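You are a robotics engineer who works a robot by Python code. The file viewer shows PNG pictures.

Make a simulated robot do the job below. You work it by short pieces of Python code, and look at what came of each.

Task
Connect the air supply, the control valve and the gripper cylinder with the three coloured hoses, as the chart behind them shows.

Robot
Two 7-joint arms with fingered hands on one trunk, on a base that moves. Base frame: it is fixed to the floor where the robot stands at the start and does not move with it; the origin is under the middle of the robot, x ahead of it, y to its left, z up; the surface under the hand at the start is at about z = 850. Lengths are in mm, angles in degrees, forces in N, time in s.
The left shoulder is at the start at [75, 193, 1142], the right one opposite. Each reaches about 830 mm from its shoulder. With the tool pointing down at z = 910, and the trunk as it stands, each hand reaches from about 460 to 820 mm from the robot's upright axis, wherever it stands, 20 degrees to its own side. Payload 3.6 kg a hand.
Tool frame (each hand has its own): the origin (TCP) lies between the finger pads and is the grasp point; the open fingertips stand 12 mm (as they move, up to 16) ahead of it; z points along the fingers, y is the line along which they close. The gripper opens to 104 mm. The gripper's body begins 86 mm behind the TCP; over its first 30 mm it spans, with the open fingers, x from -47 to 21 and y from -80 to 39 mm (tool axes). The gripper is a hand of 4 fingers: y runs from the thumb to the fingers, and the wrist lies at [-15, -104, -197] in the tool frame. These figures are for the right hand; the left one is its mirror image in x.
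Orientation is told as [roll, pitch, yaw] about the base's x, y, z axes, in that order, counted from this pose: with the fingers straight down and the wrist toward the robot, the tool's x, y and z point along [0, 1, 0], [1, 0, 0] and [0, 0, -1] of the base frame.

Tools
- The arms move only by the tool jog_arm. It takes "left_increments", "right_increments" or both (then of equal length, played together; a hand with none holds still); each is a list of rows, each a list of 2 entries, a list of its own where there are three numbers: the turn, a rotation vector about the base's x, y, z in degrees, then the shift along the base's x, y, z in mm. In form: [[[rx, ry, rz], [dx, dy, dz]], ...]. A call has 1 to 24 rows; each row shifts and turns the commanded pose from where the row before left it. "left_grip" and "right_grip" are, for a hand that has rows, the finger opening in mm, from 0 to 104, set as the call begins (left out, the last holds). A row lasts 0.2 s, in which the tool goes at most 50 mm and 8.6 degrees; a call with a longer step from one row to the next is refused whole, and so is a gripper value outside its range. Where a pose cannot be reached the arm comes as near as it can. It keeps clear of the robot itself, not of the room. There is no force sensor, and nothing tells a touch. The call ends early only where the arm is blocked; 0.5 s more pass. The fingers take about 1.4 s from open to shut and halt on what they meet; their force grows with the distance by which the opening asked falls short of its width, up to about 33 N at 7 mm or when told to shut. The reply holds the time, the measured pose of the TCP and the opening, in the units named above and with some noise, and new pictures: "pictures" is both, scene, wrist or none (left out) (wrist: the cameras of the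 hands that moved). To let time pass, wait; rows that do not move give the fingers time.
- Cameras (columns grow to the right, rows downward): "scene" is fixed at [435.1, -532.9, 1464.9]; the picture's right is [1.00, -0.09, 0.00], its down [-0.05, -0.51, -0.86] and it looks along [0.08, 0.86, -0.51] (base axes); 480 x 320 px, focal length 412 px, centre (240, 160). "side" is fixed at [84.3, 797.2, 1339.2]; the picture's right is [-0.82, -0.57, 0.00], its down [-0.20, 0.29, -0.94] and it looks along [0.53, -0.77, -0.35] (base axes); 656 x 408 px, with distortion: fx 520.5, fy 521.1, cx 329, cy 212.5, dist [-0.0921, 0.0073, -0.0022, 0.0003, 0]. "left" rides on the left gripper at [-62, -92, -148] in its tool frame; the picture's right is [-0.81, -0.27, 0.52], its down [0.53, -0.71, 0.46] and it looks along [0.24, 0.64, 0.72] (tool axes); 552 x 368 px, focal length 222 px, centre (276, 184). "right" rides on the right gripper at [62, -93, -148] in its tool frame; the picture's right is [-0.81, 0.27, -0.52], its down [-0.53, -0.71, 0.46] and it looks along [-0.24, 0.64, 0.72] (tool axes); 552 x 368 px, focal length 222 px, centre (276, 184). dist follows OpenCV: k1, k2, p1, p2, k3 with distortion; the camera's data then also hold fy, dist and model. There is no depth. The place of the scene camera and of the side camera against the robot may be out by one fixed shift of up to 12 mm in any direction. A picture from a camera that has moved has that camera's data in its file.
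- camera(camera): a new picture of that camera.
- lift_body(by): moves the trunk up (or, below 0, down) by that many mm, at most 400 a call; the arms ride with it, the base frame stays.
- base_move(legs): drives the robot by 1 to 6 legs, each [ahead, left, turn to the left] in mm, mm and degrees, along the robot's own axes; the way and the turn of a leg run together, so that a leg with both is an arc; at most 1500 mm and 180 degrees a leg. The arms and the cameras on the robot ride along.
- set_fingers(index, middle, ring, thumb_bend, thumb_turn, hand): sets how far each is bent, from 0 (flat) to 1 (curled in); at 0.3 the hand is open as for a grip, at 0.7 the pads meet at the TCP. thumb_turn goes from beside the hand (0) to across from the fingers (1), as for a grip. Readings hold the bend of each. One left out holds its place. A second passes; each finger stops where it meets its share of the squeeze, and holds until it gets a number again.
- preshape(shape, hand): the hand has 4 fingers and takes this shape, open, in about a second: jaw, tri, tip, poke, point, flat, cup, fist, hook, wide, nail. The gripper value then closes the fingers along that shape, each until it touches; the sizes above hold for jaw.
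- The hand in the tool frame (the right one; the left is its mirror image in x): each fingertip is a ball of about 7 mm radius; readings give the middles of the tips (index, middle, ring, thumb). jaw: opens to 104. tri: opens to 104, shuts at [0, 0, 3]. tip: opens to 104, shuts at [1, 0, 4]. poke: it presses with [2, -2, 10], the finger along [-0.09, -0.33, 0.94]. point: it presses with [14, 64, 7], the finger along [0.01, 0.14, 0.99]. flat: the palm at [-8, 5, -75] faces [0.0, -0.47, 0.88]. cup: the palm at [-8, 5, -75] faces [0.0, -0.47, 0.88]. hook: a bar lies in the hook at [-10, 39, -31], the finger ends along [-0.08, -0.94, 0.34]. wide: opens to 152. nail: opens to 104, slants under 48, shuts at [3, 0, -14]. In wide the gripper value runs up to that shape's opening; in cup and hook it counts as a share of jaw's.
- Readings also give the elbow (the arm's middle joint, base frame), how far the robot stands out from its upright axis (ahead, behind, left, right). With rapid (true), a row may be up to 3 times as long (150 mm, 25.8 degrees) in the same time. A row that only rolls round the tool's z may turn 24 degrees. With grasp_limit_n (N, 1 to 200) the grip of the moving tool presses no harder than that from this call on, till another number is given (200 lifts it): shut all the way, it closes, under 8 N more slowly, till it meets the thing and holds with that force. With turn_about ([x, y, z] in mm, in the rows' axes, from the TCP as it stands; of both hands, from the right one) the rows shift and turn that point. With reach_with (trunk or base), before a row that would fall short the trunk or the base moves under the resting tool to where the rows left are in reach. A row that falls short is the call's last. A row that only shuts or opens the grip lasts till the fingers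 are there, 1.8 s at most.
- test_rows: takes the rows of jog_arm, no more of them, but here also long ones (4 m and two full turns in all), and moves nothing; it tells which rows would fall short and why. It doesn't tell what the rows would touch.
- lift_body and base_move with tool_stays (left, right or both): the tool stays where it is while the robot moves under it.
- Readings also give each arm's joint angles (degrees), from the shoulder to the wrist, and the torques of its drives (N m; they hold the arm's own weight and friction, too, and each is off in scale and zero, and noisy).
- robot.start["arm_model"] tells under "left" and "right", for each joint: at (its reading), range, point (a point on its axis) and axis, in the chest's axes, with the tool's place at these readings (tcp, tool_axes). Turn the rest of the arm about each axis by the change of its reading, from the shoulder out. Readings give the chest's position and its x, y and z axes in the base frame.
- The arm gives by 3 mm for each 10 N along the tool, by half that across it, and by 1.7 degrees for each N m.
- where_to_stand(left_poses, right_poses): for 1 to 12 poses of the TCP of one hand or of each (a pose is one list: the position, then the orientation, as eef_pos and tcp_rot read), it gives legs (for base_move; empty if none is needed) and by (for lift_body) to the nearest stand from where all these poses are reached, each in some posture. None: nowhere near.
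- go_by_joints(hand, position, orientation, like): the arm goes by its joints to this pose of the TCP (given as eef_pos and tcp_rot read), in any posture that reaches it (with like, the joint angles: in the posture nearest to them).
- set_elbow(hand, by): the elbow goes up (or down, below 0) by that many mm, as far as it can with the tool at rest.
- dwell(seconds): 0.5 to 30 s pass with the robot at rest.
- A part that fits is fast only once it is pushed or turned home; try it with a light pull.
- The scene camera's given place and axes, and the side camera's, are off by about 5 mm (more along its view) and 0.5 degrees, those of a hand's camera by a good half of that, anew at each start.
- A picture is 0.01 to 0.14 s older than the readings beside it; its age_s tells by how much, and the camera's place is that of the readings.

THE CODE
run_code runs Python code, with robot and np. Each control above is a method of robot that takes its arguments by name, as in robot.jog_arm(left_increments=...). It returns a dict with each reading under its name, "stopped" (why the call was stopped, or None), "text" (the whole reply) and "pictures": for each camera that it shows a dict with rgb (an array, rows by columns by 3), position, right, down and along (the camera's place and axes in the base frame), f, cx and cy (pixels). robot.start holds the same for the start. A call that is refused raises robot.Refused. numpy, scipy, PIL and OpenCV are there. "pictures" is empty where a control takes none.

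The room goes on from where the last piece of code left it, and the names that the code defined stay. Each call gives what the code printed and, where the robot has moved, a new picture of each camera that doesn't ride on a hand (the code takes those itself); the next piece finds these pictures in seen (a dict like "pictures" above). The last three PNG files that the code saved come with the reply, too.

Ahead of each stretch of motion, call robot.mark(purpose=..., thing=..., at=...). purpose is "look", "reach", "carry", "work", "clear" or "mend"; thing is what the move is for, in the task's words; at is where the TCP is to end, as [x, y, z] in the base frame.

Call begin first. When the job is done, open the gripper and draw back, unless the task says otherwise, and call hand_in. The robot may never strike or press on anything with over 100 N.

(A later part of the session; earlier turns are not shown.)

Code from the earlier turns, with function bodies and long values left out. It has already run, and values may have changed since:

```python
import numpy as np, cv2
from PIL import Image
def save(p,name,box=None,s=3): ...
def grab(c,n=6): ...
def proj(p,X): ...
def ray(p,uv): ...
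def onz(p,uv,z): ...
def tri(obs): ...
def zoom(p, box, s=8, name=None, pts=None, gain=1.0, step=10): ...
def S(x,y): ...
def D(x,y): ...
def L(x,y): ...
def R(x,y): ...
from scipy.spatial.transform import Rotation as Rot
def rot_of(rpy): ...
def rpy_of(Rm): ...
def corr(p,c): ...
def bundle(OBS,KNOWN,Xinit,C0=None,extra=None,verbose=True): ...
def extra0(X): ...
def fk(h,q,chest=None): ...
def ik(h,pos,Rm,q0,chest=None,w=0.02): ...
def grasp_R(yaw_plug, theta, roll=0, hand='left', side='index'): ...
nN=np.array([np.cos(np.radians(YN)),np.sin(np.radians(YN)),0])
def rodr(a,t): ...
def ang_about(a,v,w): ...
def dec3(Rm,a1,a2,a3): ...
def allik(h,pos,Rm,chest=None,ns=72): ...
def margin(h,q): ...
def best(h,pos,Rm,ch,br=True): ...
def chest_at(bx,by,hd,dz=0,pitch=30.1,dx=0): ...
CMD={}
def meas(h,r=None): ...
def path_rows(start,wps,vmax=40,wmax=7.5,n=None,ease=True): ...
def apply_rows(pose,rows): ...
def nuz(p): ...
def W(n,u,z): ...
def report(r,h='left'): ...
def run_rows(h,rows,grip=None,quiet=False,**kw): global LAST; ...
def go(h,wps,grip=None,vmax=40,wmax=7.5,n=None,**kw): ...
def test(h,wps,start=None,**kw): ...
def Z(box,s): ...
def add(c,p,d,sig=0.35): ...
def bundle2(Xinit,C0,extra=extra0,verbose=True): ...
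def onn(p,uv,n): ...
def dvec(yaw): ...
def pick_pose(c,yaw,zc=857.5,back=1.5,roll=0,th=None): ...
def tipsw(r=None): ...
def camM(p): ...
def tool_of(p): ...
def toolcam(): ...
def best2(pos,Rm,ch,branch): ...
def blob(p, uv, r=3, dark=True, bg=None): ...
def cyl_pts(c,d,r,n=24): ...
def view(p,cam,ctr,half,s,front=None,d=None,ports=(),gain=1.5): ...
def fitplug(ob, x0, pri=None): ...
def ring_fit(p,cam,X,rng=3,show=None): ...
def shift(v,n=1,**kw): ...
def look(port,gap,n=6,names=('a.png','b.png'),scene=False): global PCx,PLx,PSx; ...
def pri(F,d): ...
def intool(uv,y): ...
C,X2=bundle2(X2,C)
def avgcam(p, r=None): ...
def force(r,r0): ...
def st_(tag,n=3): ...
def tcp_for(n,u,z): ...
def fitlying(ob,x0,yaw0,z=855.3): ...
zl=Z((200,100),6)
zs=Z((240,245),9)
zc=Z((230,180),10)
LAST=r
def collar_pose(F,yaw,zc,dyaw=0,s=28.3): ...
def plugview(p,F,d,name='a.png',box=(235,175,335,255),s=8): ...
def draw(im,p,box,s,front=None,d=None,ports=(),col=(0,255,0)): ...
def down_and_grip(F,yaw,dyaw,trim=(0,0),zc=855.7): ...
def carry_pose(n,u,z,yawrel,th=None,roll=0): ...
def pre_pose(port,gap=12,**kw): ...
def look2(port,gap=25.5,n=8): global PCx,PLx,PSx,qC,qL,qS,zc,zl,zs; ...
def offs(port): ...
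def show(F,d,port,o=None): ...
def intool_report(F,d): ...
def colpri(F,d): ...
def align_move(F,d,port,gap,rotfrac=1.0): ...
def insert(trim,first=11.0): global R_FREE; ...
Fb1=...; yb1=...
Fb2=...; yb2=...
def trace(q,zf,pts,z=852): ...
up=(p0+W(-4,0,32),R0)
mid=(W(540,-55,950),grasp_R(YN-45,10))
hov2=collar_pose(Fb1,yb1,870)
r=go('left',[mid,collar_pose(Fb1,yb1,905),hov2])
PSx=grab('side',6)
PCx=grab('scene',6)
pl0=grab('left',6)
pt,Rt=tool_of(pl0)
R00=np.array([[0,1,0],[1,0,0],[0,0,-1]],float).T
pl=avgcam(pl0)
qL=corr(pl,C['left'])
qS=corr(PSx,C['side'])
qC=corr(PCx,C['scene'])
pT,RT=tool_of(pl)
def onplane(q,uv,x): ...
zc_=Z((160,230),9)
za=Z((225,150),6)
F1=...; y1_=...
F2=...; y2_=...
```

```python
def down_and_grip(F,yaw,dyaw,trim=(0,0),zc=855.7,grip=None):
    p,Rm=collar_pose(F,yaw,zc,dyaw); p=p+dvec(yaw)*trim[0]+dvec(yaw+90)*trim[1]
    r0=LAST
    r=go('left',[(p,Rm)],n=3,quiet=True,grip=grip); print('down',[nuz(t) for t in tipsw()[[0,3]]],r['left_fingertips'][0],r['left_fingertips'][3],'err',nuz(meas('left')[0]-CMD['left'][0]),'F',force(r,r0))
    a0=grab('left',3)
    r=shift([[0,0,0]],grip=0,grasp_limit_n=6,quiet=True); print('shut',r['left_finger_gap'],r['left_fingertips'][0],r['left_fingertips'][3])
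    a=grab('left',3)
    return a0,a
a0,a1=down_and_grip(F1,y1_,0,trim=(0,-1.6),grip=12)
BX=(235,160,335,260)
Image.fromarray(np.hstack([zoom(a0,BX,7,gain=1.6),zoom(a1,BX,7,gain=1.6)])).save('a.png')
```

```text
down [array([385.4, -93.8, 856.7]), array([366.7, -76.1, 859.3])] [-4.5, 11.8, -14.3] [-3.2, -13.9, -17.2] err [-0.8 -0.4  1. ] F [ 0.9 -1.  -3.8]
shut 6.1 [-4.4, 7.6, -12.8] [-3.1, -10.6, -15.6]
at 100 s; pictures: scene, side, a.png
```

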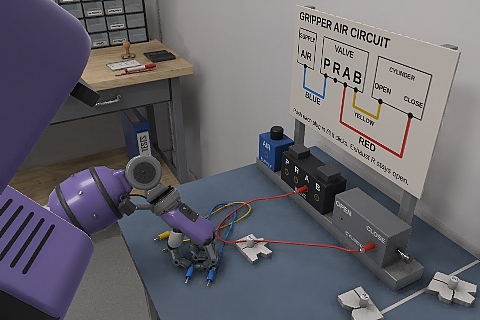

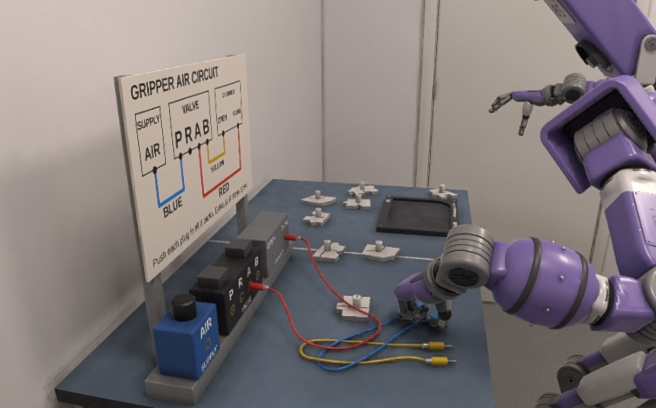

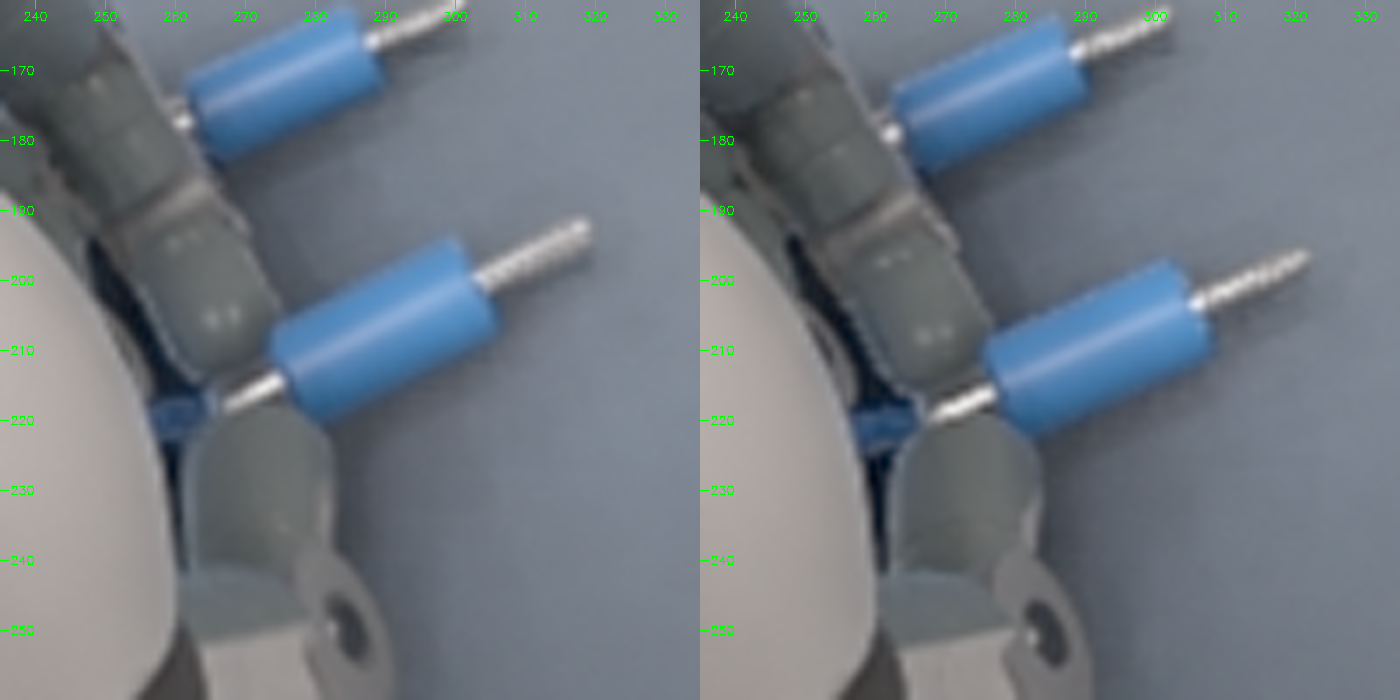

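```python
robot.mark(purpose='carry',thing='blue hose, first plug to port P',at=pre_pose('P')[0].tolist())
r=shift([[0,0,5],[0,0,8],[0,2,10]],grip=0,grasp_limit_n=12)
a2=avgcam(grab('left',4)); PSx=grab('side',4); PCx=grab('scene',4)
zoom(a2,BX,7,'a.png',gain=1.6)
Image.fromarray(np.hstack([zoom(PSx,(390,270,465,330),9,gain=1.3),zoom(PCx,(160,225,235,285),9,gain=1.3)])).save('b.png')
wP=[carry_pose(385,-60,925,-115),carry_pose(450,5,945,-65),carry_pose(545,42,935,-12),carry_pose(595,42,918,0),pre_pose('P')]
test('left',wP)
```

```text
t 101.0 stop None nuz [377.1 -81.7 863.3] err(nuz) [-0.9  1.2 -0.5] roterr [-0.3 -0.1 -0. ] gap 2.6
  q [-14.0, 38.4, 67.5, 110.5, 90.7, -85.4, -31.0] elbow [ 59.4   5.9 968.6] tips [[-4.1, 7.0, -14.3], [7.8, -3.0, -58.2], [25.4, -5.2, -64.9], [-3.1, -10.6, -15.6]] bend [0.75, 1.0, 1.0, 0.5, 1.0]
pose cam [375.9 -83.2 863.9] reply [377.1 -81.7 863.3] cmd [378.  -82.9 863.8]
20 rows: every row is in reach
left fingertips at the last pose, as now bent (base frame): [[555.0, 294.0, 915.0], [539.0, 276.0, 956.0], [523.0, 267.0, 959.0], [561.0, 277.0, 916.0]]
at 101 s; pictures: scene, side, a.png, b.png
```

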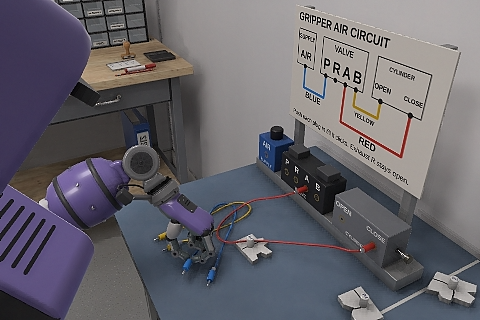

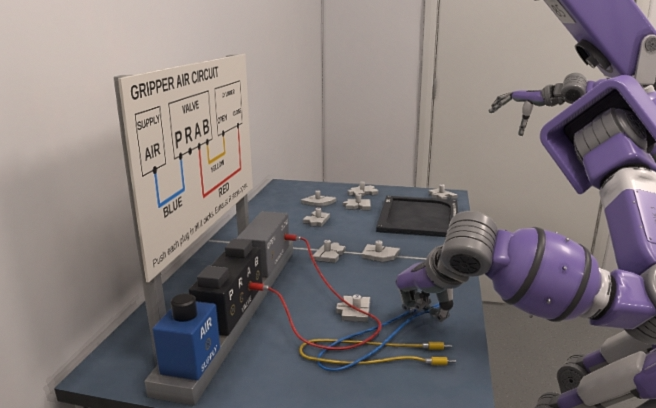

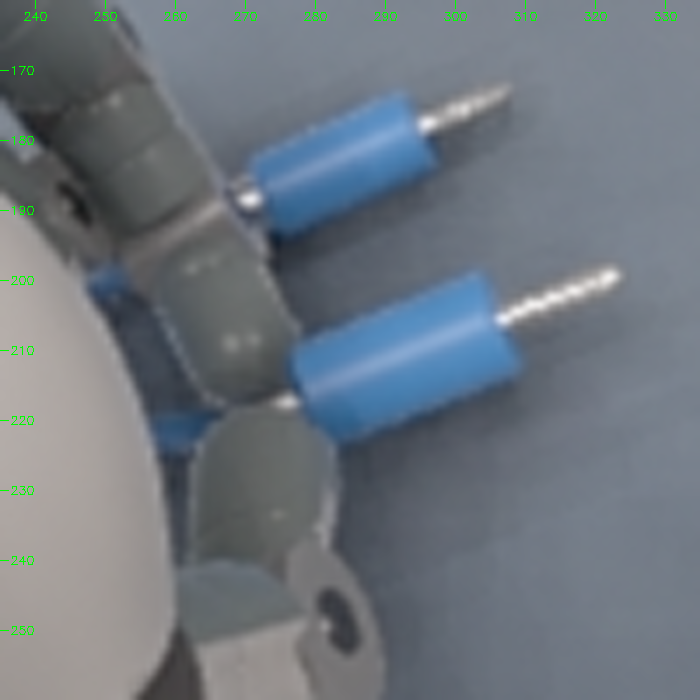

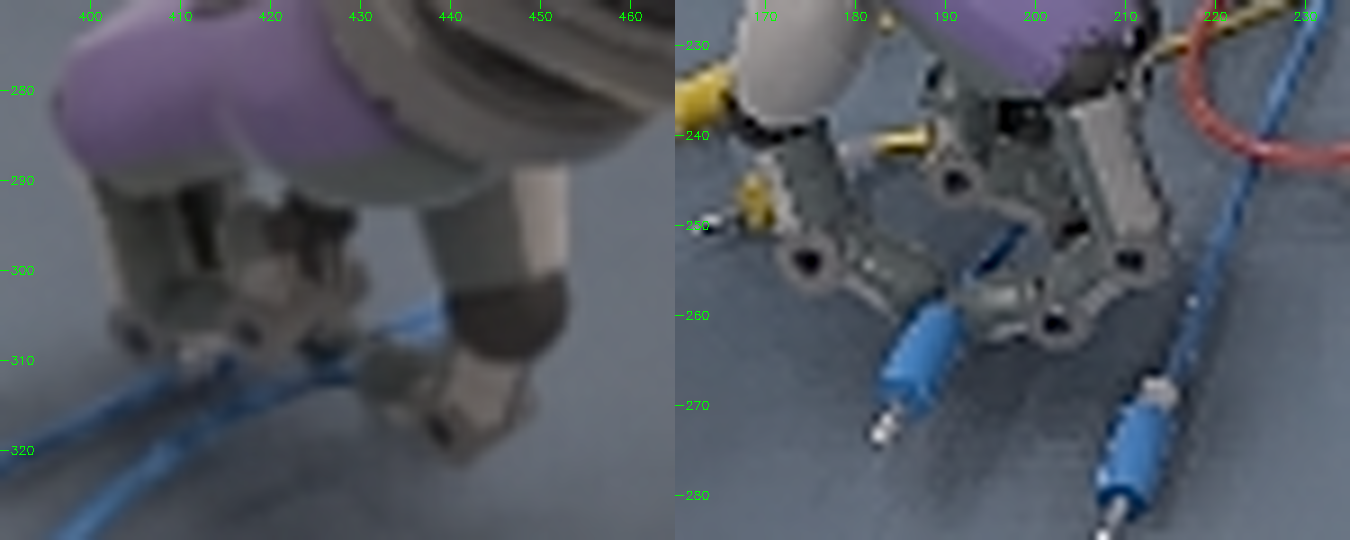

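```python
wP=[carry_pose(398,-76,925,-110),carry_pose(475,-35,945,-58),carry_pose(555,25,938,-10),carry_pose(598,41,918,0),pre_pose('P')]
test('left',wP)
r=go('left',wP,vmax=35,wmax=7)
look2('P')
```

```text
20 rows: every row is in reach
left fingertips at the last pose, as now bent (base frame): [[555.0, 294.0, 916.0], [539.0, 276.0, 956.0], [524.0, 267.0, 959.0], [561.0, 277.0, 916.0]]
t 105.6 stop None nuz [625.   45.5 902.2] err(nuz) [-0.5  1.7  0.6] roterr [ 0.3 -0.3  0.1] gap 0.2
  q [-13.9, 103.8, 17.4, 68.7, 68.8, -71.2, 120.3] elbow [ 297.   -32.2 1184.1] tips [[-4.6, 5.8, -12.9], [8.2, -1.2, -58.8], [25.0, -3.7, -66.5], [-2.0, -10.0, -14.9]] bend [0.76, 1.0, 1.0, 0.5, 1.0]
pose cam [627.2  44.7 901.2] reply [625.   45.5 902.2] cmd [625.5  43.8 901.6]
at 106 s; pictures: scene, side, a.png, b.png, c.png
```

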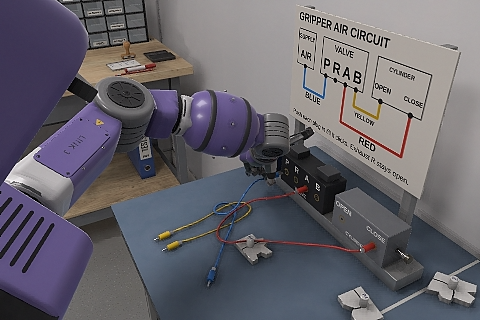

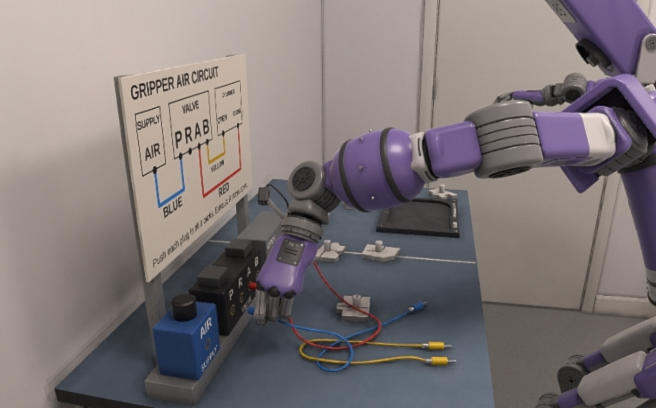

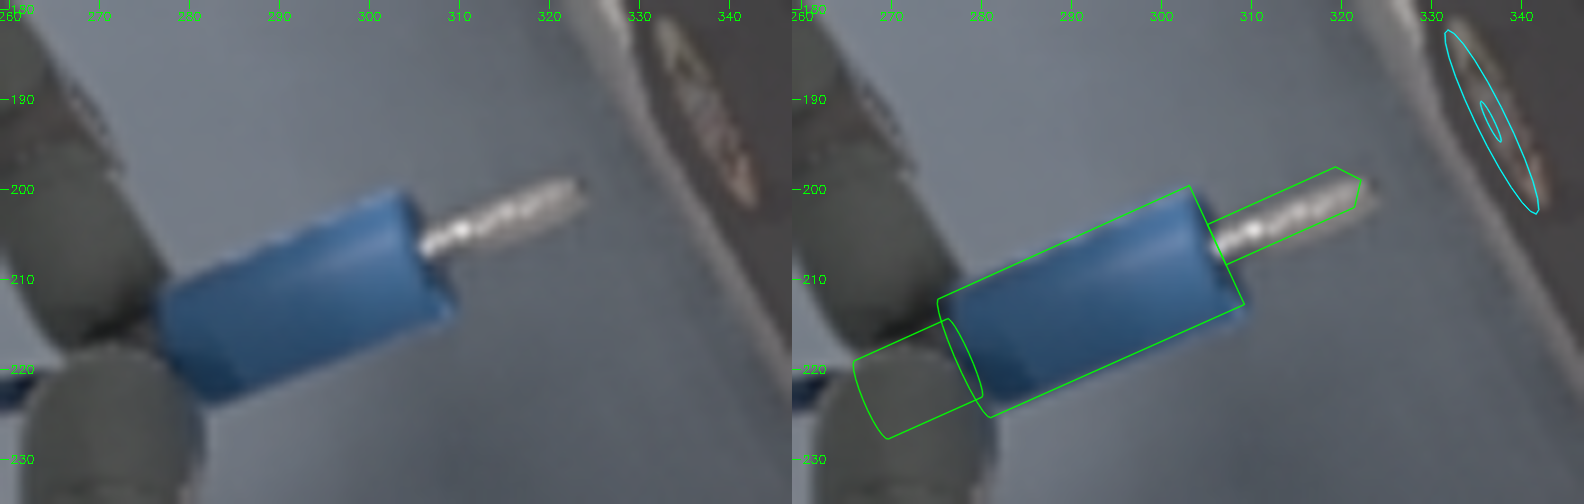

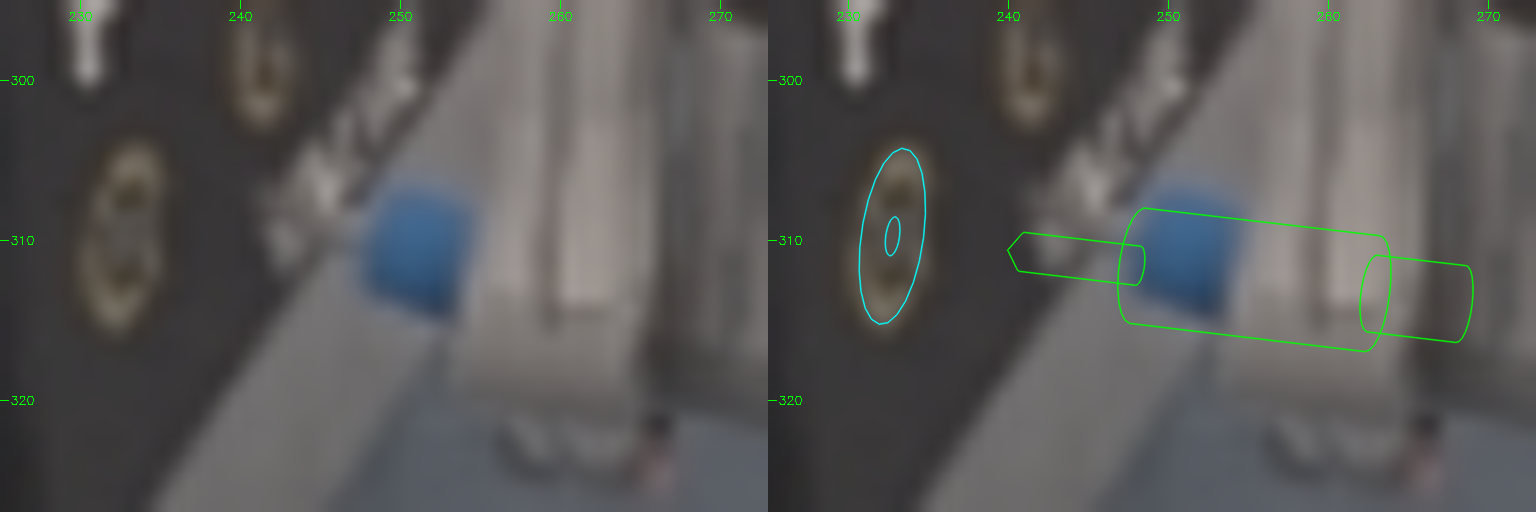

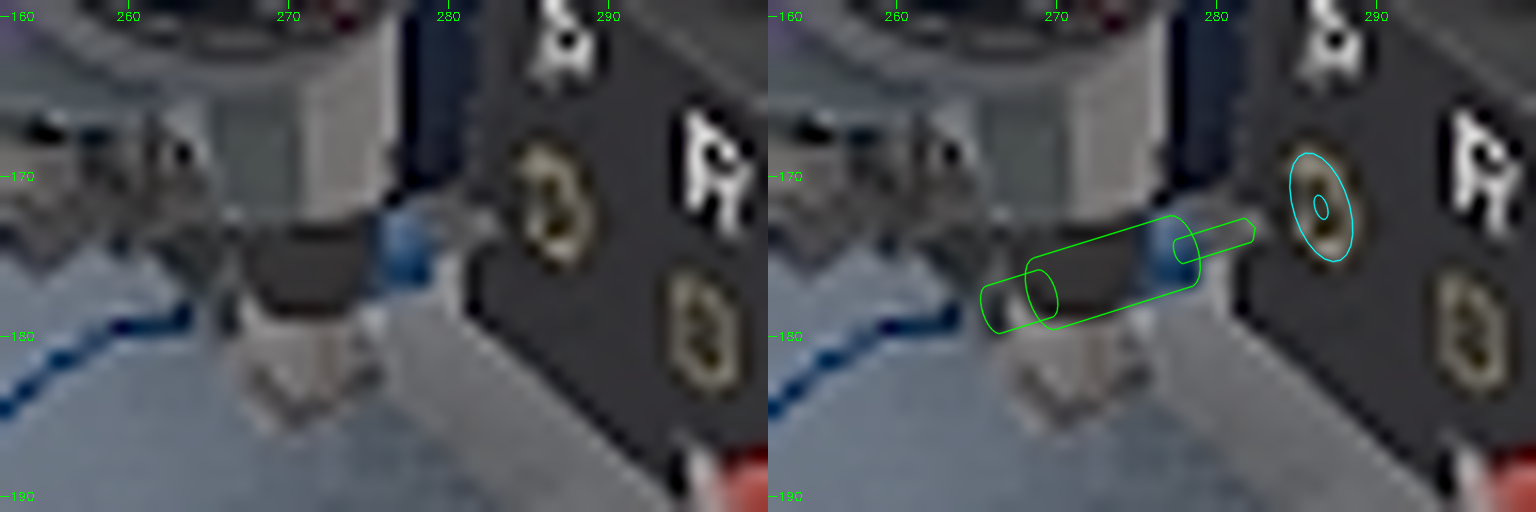

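```python
oL,oS,oC=offs('P')
ob=[(qL,13.5,zl(587,191)-oL,.4),(qL,0,zl(429,252)-oL,.4),(qL,-24,zl(187,348)-oL,.6),
    (qS,0,zs(378,246)-oS,(.7,.4)),(qS,-8,zs(462,260)-oS,(3,.4)),(qS,13,zs(270,228)-oS,(1,.7)),
    (qC,0,zc(418,243)-oC,(.7,.5)),(qC,13,zc(495,222)-oC,(1,1))]
F,d=fitplug(ob,X2['P']-25*nN,colpri); print('tip',nuz(F+13.5*d),'port',nuz(X2['P']),'collar in tool',(CMD['left'][1].T@(F-28.5*d-CMD['left'][0])).round(1))
show(F,d,'P')
```

```text
ring offsets [ 1.2 -0.7] [0. 0.] [ 0.3 -0.2]
front [654.2  39.7 914.7] yaw,pitch [-5.5  3.4] sd [0.2 0.3 0.4 1.2 1.8] res [-0.8  0.2  1.5 -0.6 -1.5  0.2  0.2 -0.  -0.2  0.5 -0.7 -0.9  0.2  0.6
  0.1  0.2 -0.3  0.2 -0.3  0.3]
tip [667.6  38.4 915.5] port [680.2  41.5 913.5] collar in tool [ -2.8  -1.4 -11.1]
at 106 s; pictures: a.png, b.png, c.png
```

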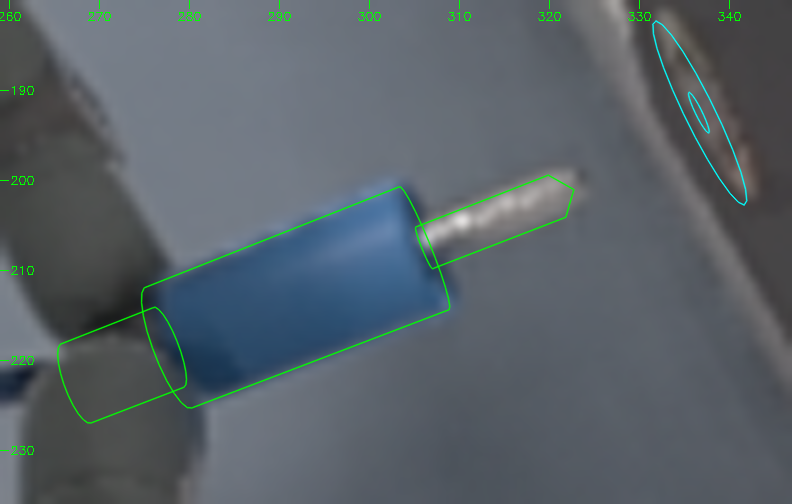

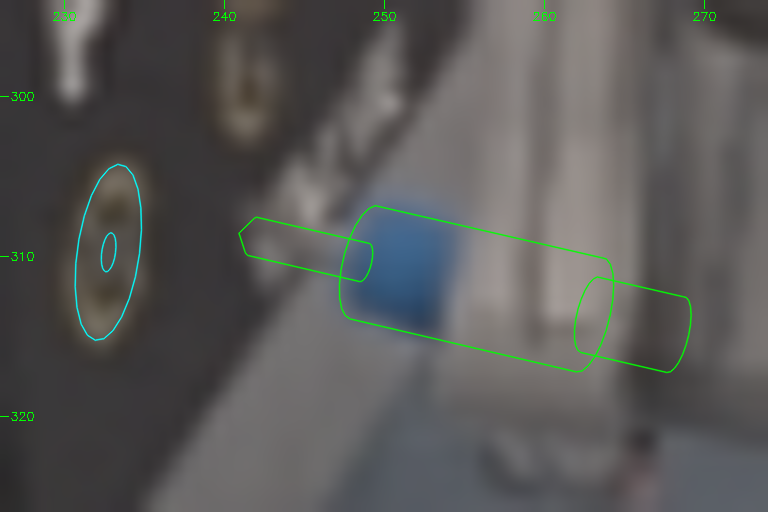

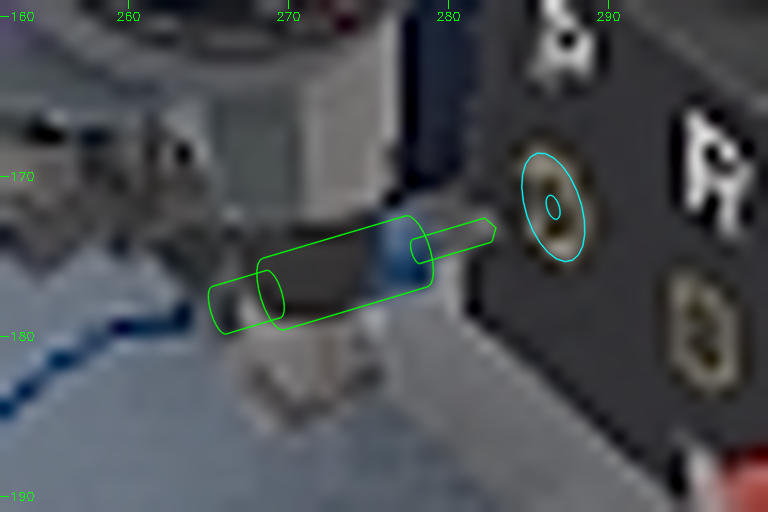

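```python
robot.mark(purpose='work',thing='blue hose plug into port P',at=W(653,43,902).tolist())
r=go('left',[align_move(F,d,X2['P'],4.5)],n=3); R_FREE=r
look2('P',18)
```

```text
t 106.6 stop None nuz [630.9  42.7 900.8] err(nuz) [-1.5 -0.1 -1.4] roterr [0.3 0.1 0. ] gap 0.4
  q [-26.1, 111.6, 21.4, 58.2, 80.9, -72.0, 118.2] elbow [ 324.9  -65.8 1192.4] tips [[-4.0, 6.8, -13.3], [8.3, -1.6, -57.9], [25.4, -3.5, -64.8], [-2.0, -10.0, -14.9]] bend [0.75, 1.0, 1.0, 0.5, 1.0]
pose cam [632.3  43.9 902. ] reply [630.9  42.7 900.8] cmd [632.4  42.8 902.2]
at 107 s; pictures: scene, side, a.png, b.png, c.png
```

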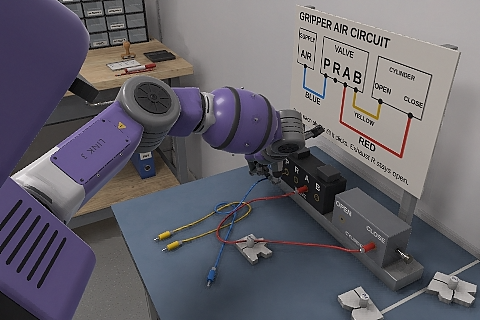

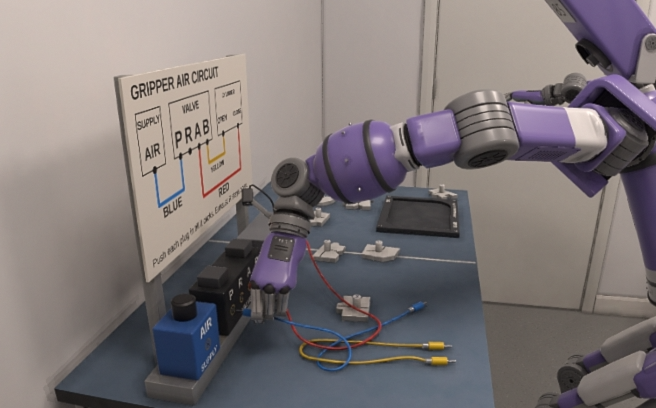

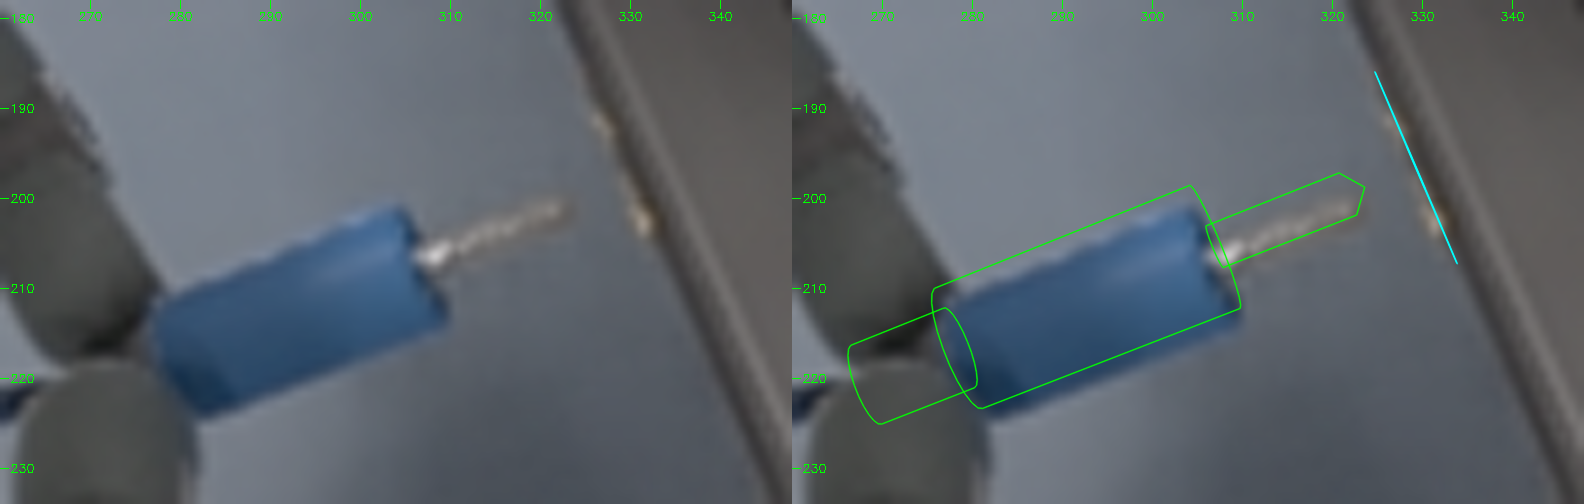

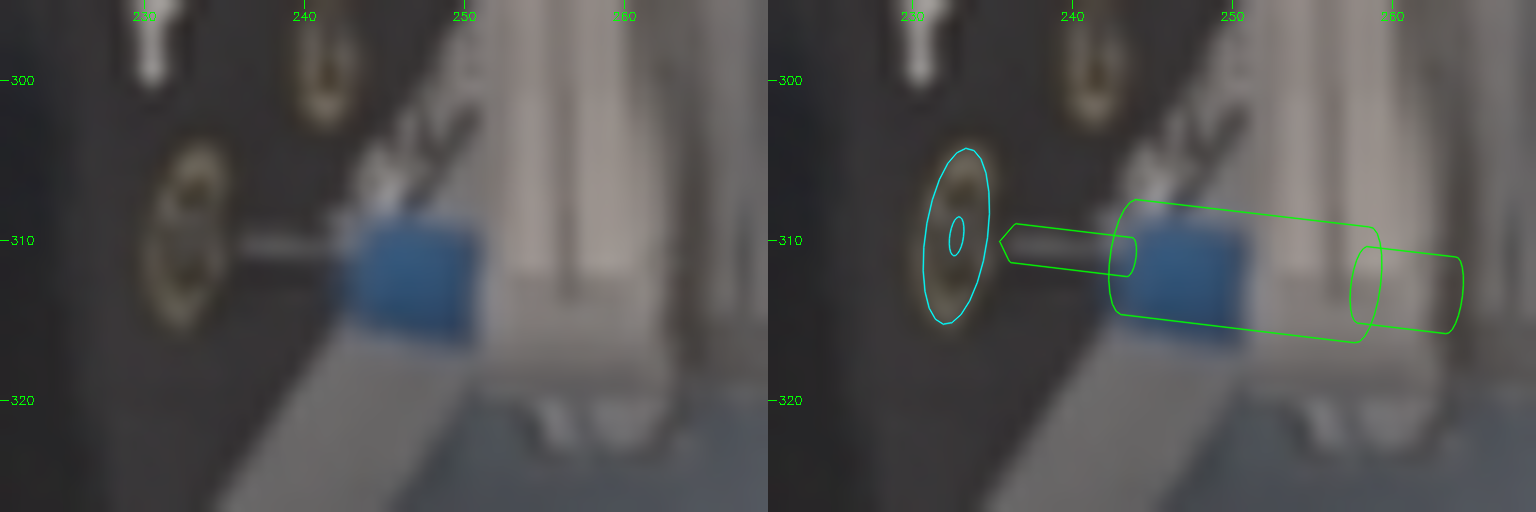

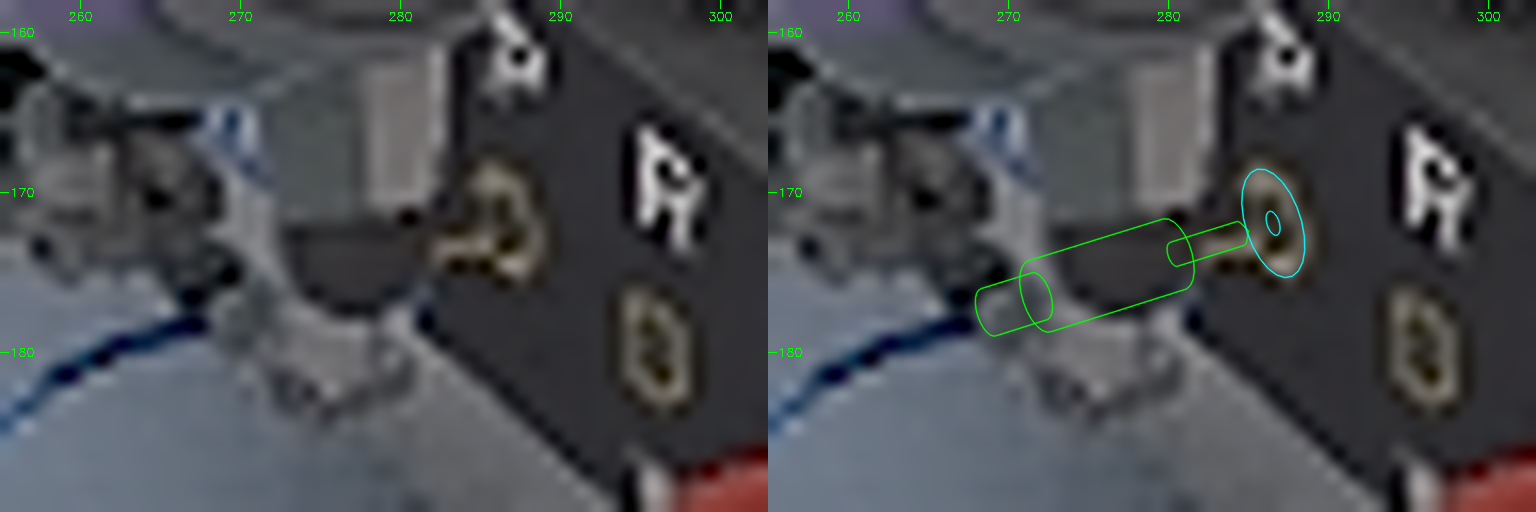

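```python
oS=ring_fit(PSx,'side',X2['P'],rng=1.5)[1]; oC=np.array([0.3,-0.2])
rc=(zl(603,125)+zl(644,220))/2; oL=rc-proj(qL,X2['P'])[0]; print(oL,oS)
ob=[(qL,13.5,zl(578,208)-oL,.5),(qL,0,zl(425,263)-oL,.4),(qL,-24,zl(182,360)-oL,.6),
    (qS,0,zs(358,270)-oS,(.7,.4)),(qS,-11,zs(470,286)-oS,(3,.4)),(qS,12,zs(238,252)-oS,(1,.6)),
    (qC,7,zc(460,252)-oC,(2,.5))]
F,d=fitplug(ob,X2['P']-18*nN,colpri); print('tip',nuz(F+13.5*d),'port',nuz(X2['P']))
show(F,d,'P')
```

```text
[0.03179424 0.66293692] [-0.1 -0.1]
front [662.1  41.3 911.8] yaw,pitch [-0.7  0.2] sd [0.2 0.3 0.4 1.2 1.7] res [ 0.  -0.4  1.   0.2 -1.4  0.3  0.3 -0.  -0.  -0.4  0.6  0.3 -0.3 -0.4
 -0.   0.   0.6  1.1]
tip [675.6  41.2 911.8] port [680.2  41.5 913.5]
at 107 s; pictures: a.png, b.png, c.png
```

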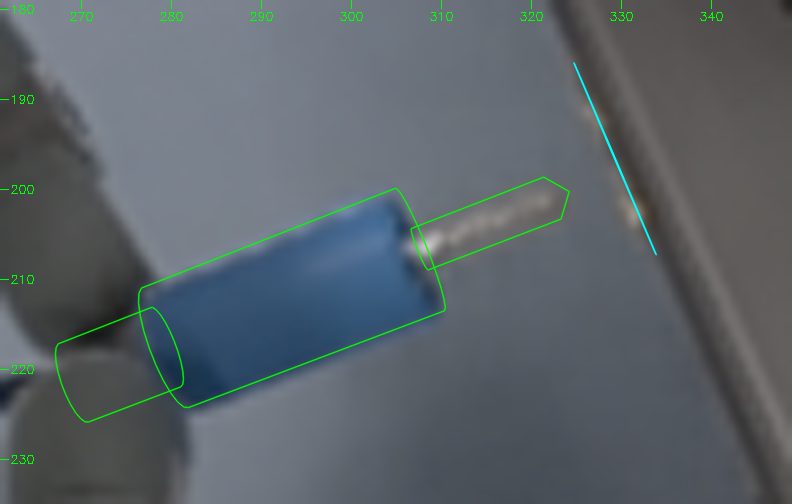

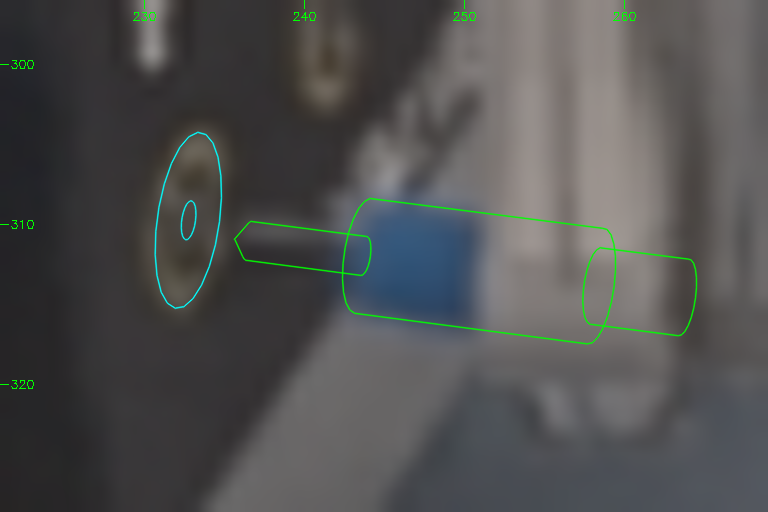

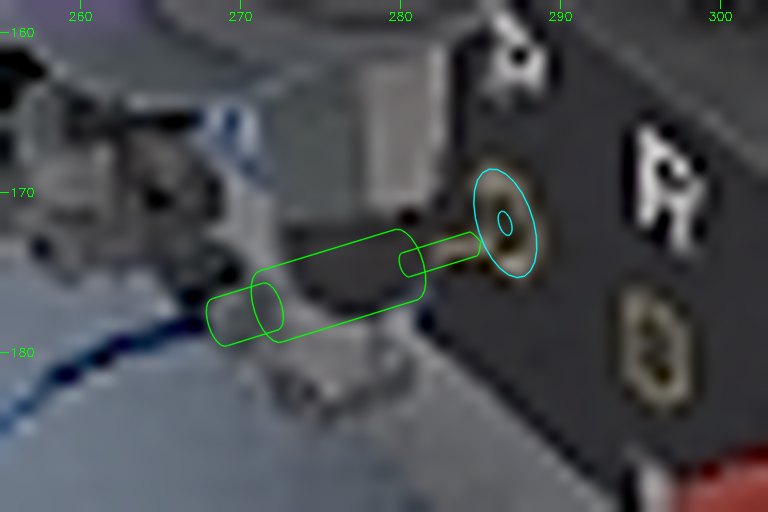

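```python
f,ims=insert((0.1,1.5))
look2('P',7.5)
```

```text
in F [ 5.5  1.9 -1.6] reply [642.6  43.2 902.6] cam [643.   43.9 901.6] cmd [643.4  42.9 903.7] [-4.0, 6.8, -13.3] [-0.8, -9.7, -15.3] 0.4
pose cam [643.   43.9 901.6] reply [642.6  43.2 902.6] cmd [643.4  42.9 903.7]
at 108 s; pictures: scene, side, a.png, b.png, c.png
```

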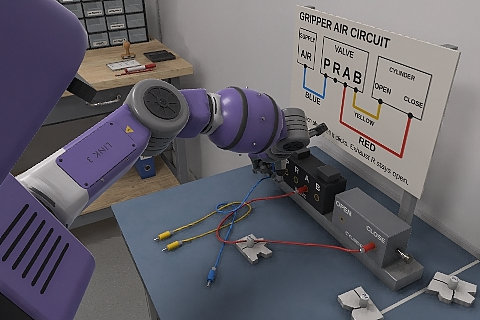

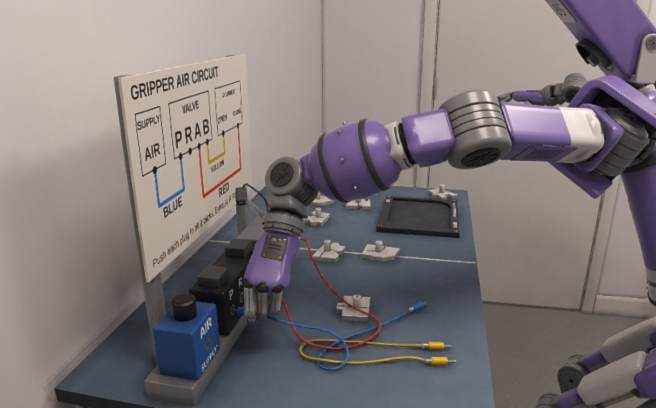

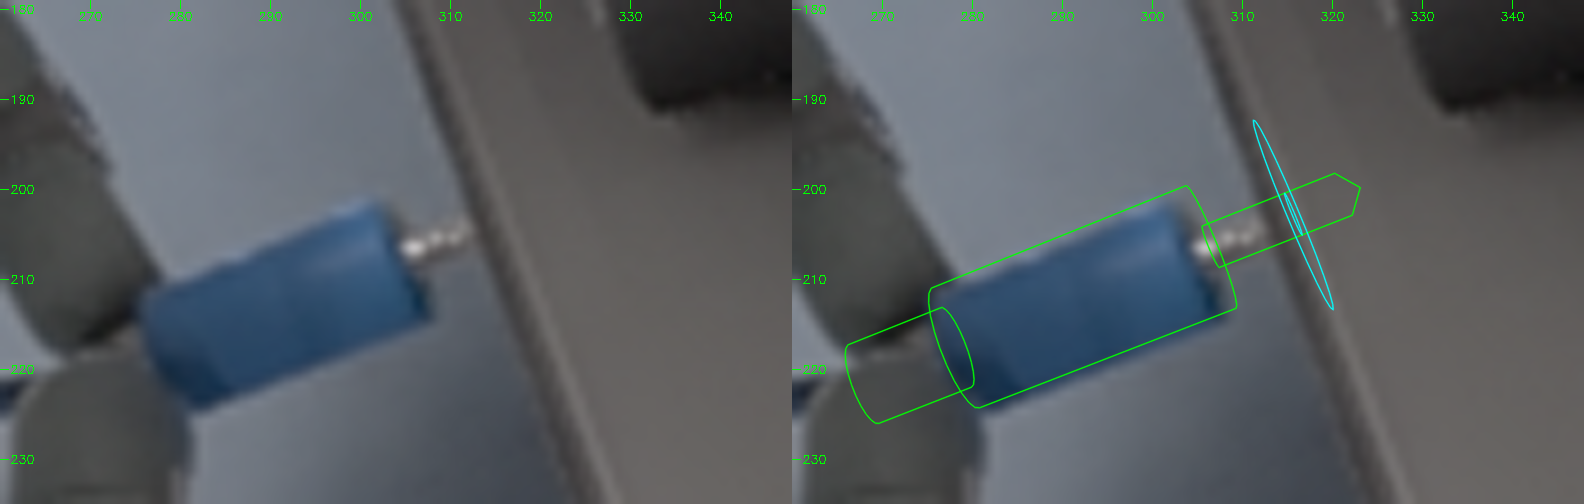

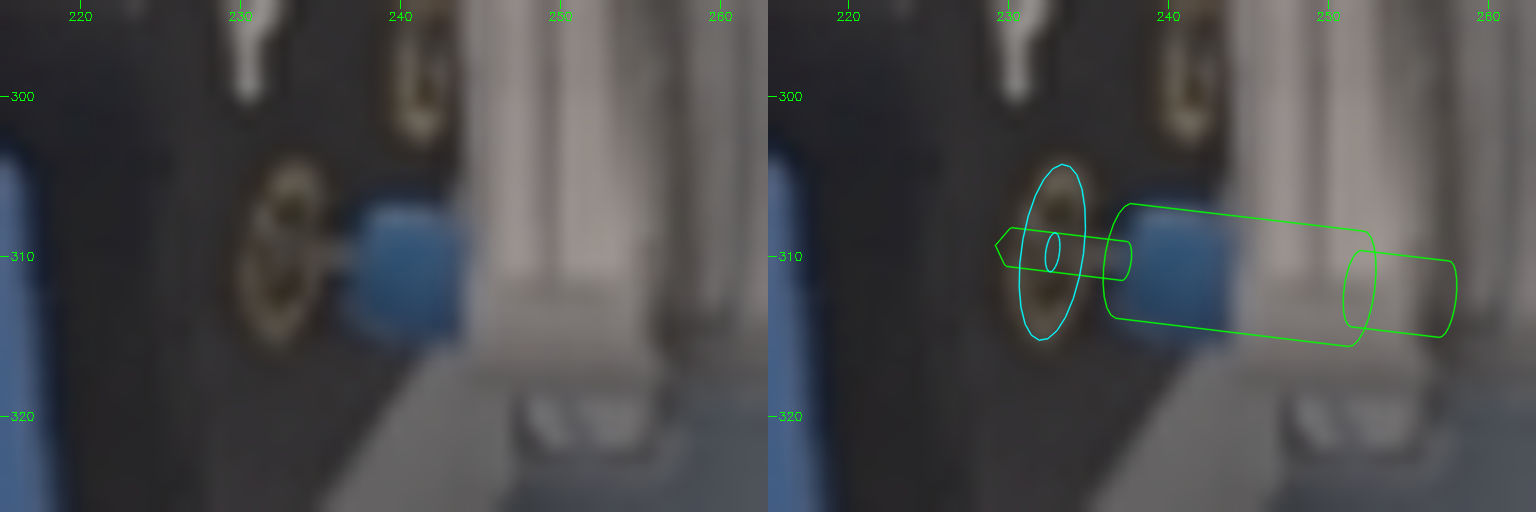

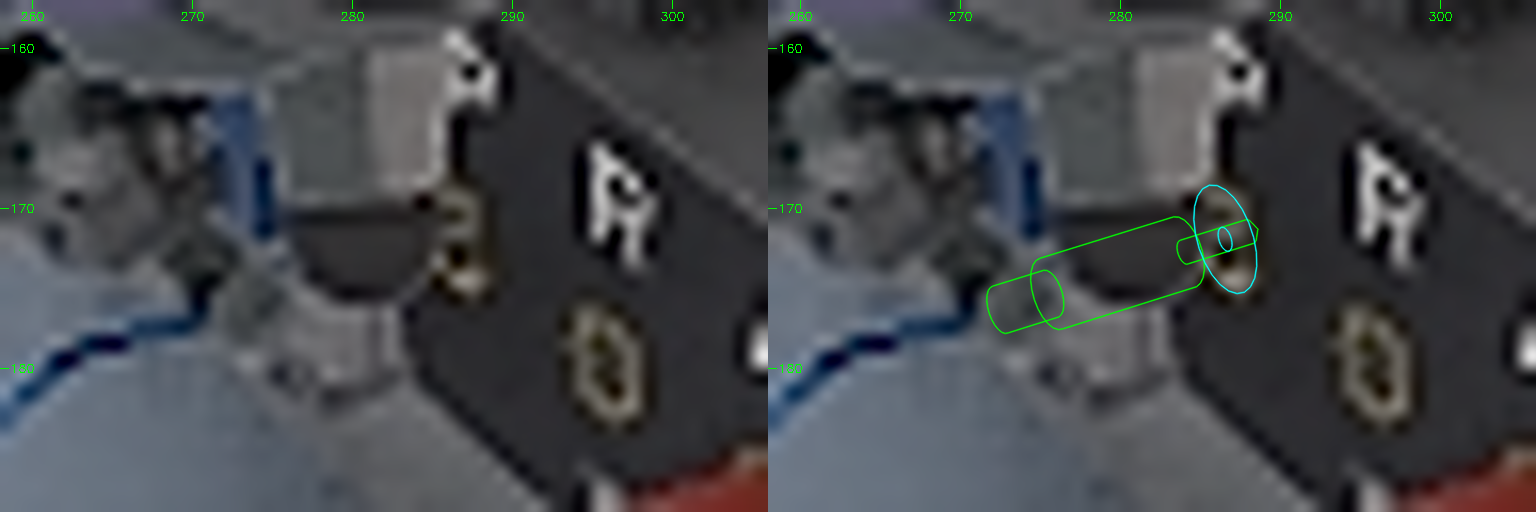

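```python
r=shift([[4,-0.5,0.3],[4,-0.9,0.2],[3.5,-0.6,0]],quiet=True); p=st_('home')
look2('P',0)
```

```text
home F [18.8  0.9 -3.7] reply [646.7  45.9 903. ] cam [648.7  43.6 902.5] cmd [654.9  40.9 904.2] [-4.5, 8.0, -11.4] [-0.7, -8.7, -16.3] 0.0
pose cam [648.8  43.5 902.5] reply [646.7  45.9 903. ] cmd [654.9  40.9 904.2]
at 109 s; pictures: scene, side, a.png, b.png, c.png
```

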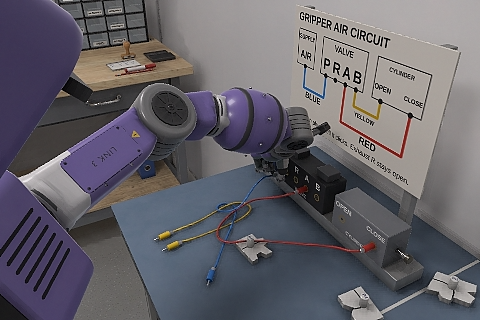

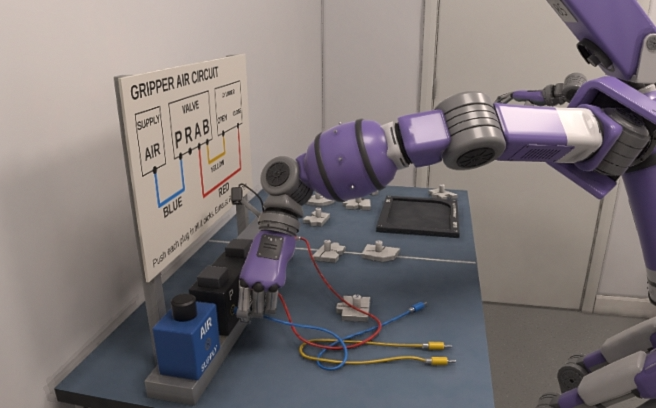

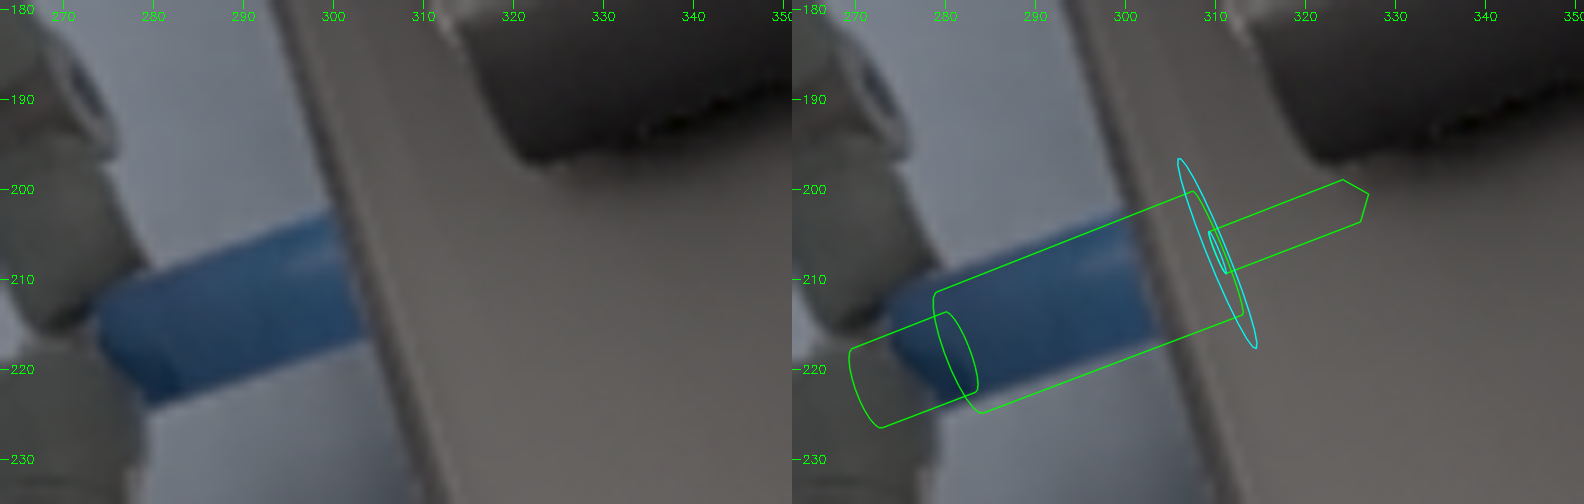

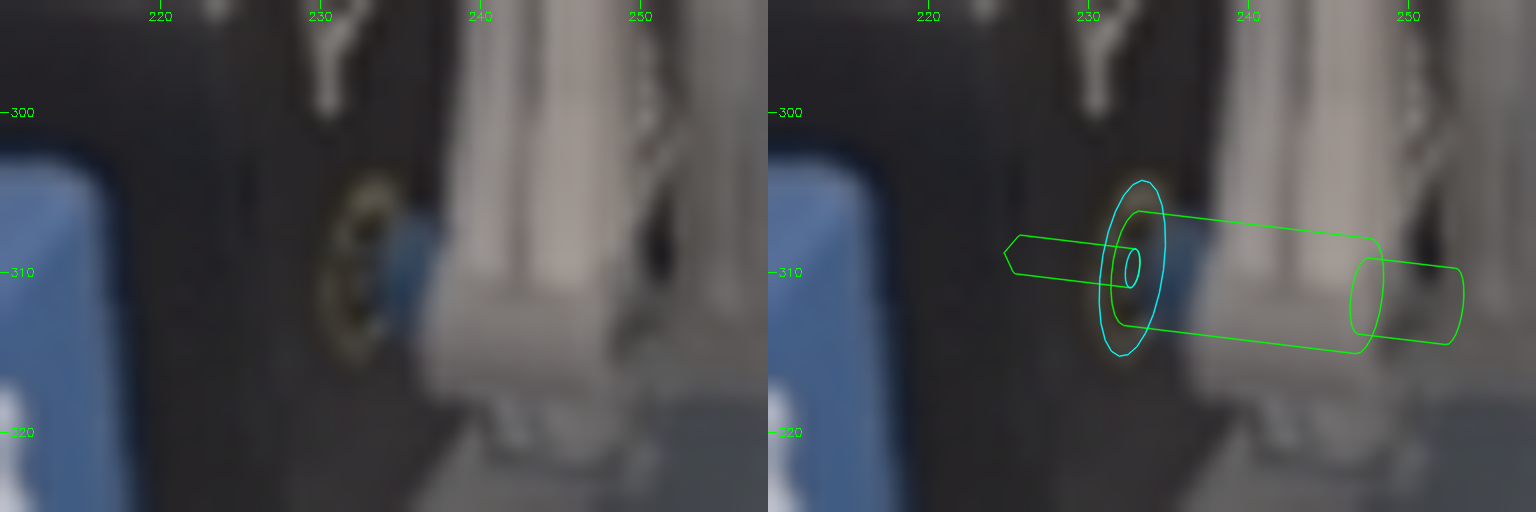

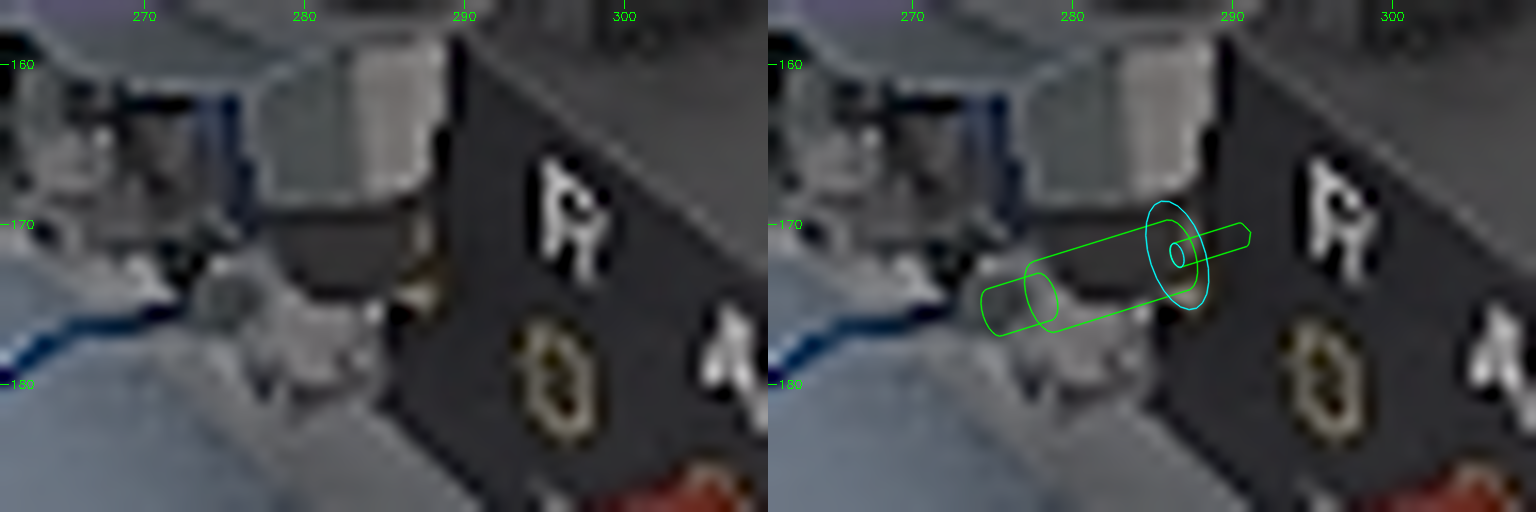

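```python
r=shift([[0.3,-1.5,0],[0.7,-1.5,0]],quiet=True); p=st_('home2')
look2('P',0)
```

```text
home2 F [13.5 -0.6 -1.5] reply [652.6  41.6 902.7] cam [653.3  41.8 902.9] cmd [655.9  37.9 904.2] [-4.5, 8.0, -11.4] [-0.2, -9.1, -16.0] 0.0
pose cam [653.3  41.8 902.9] reply [652.6  41.6 902.7] cmd [655.9  37.9 904.2]
at 110 s; pictures: scene, side, a.png, b.png, c.png
```

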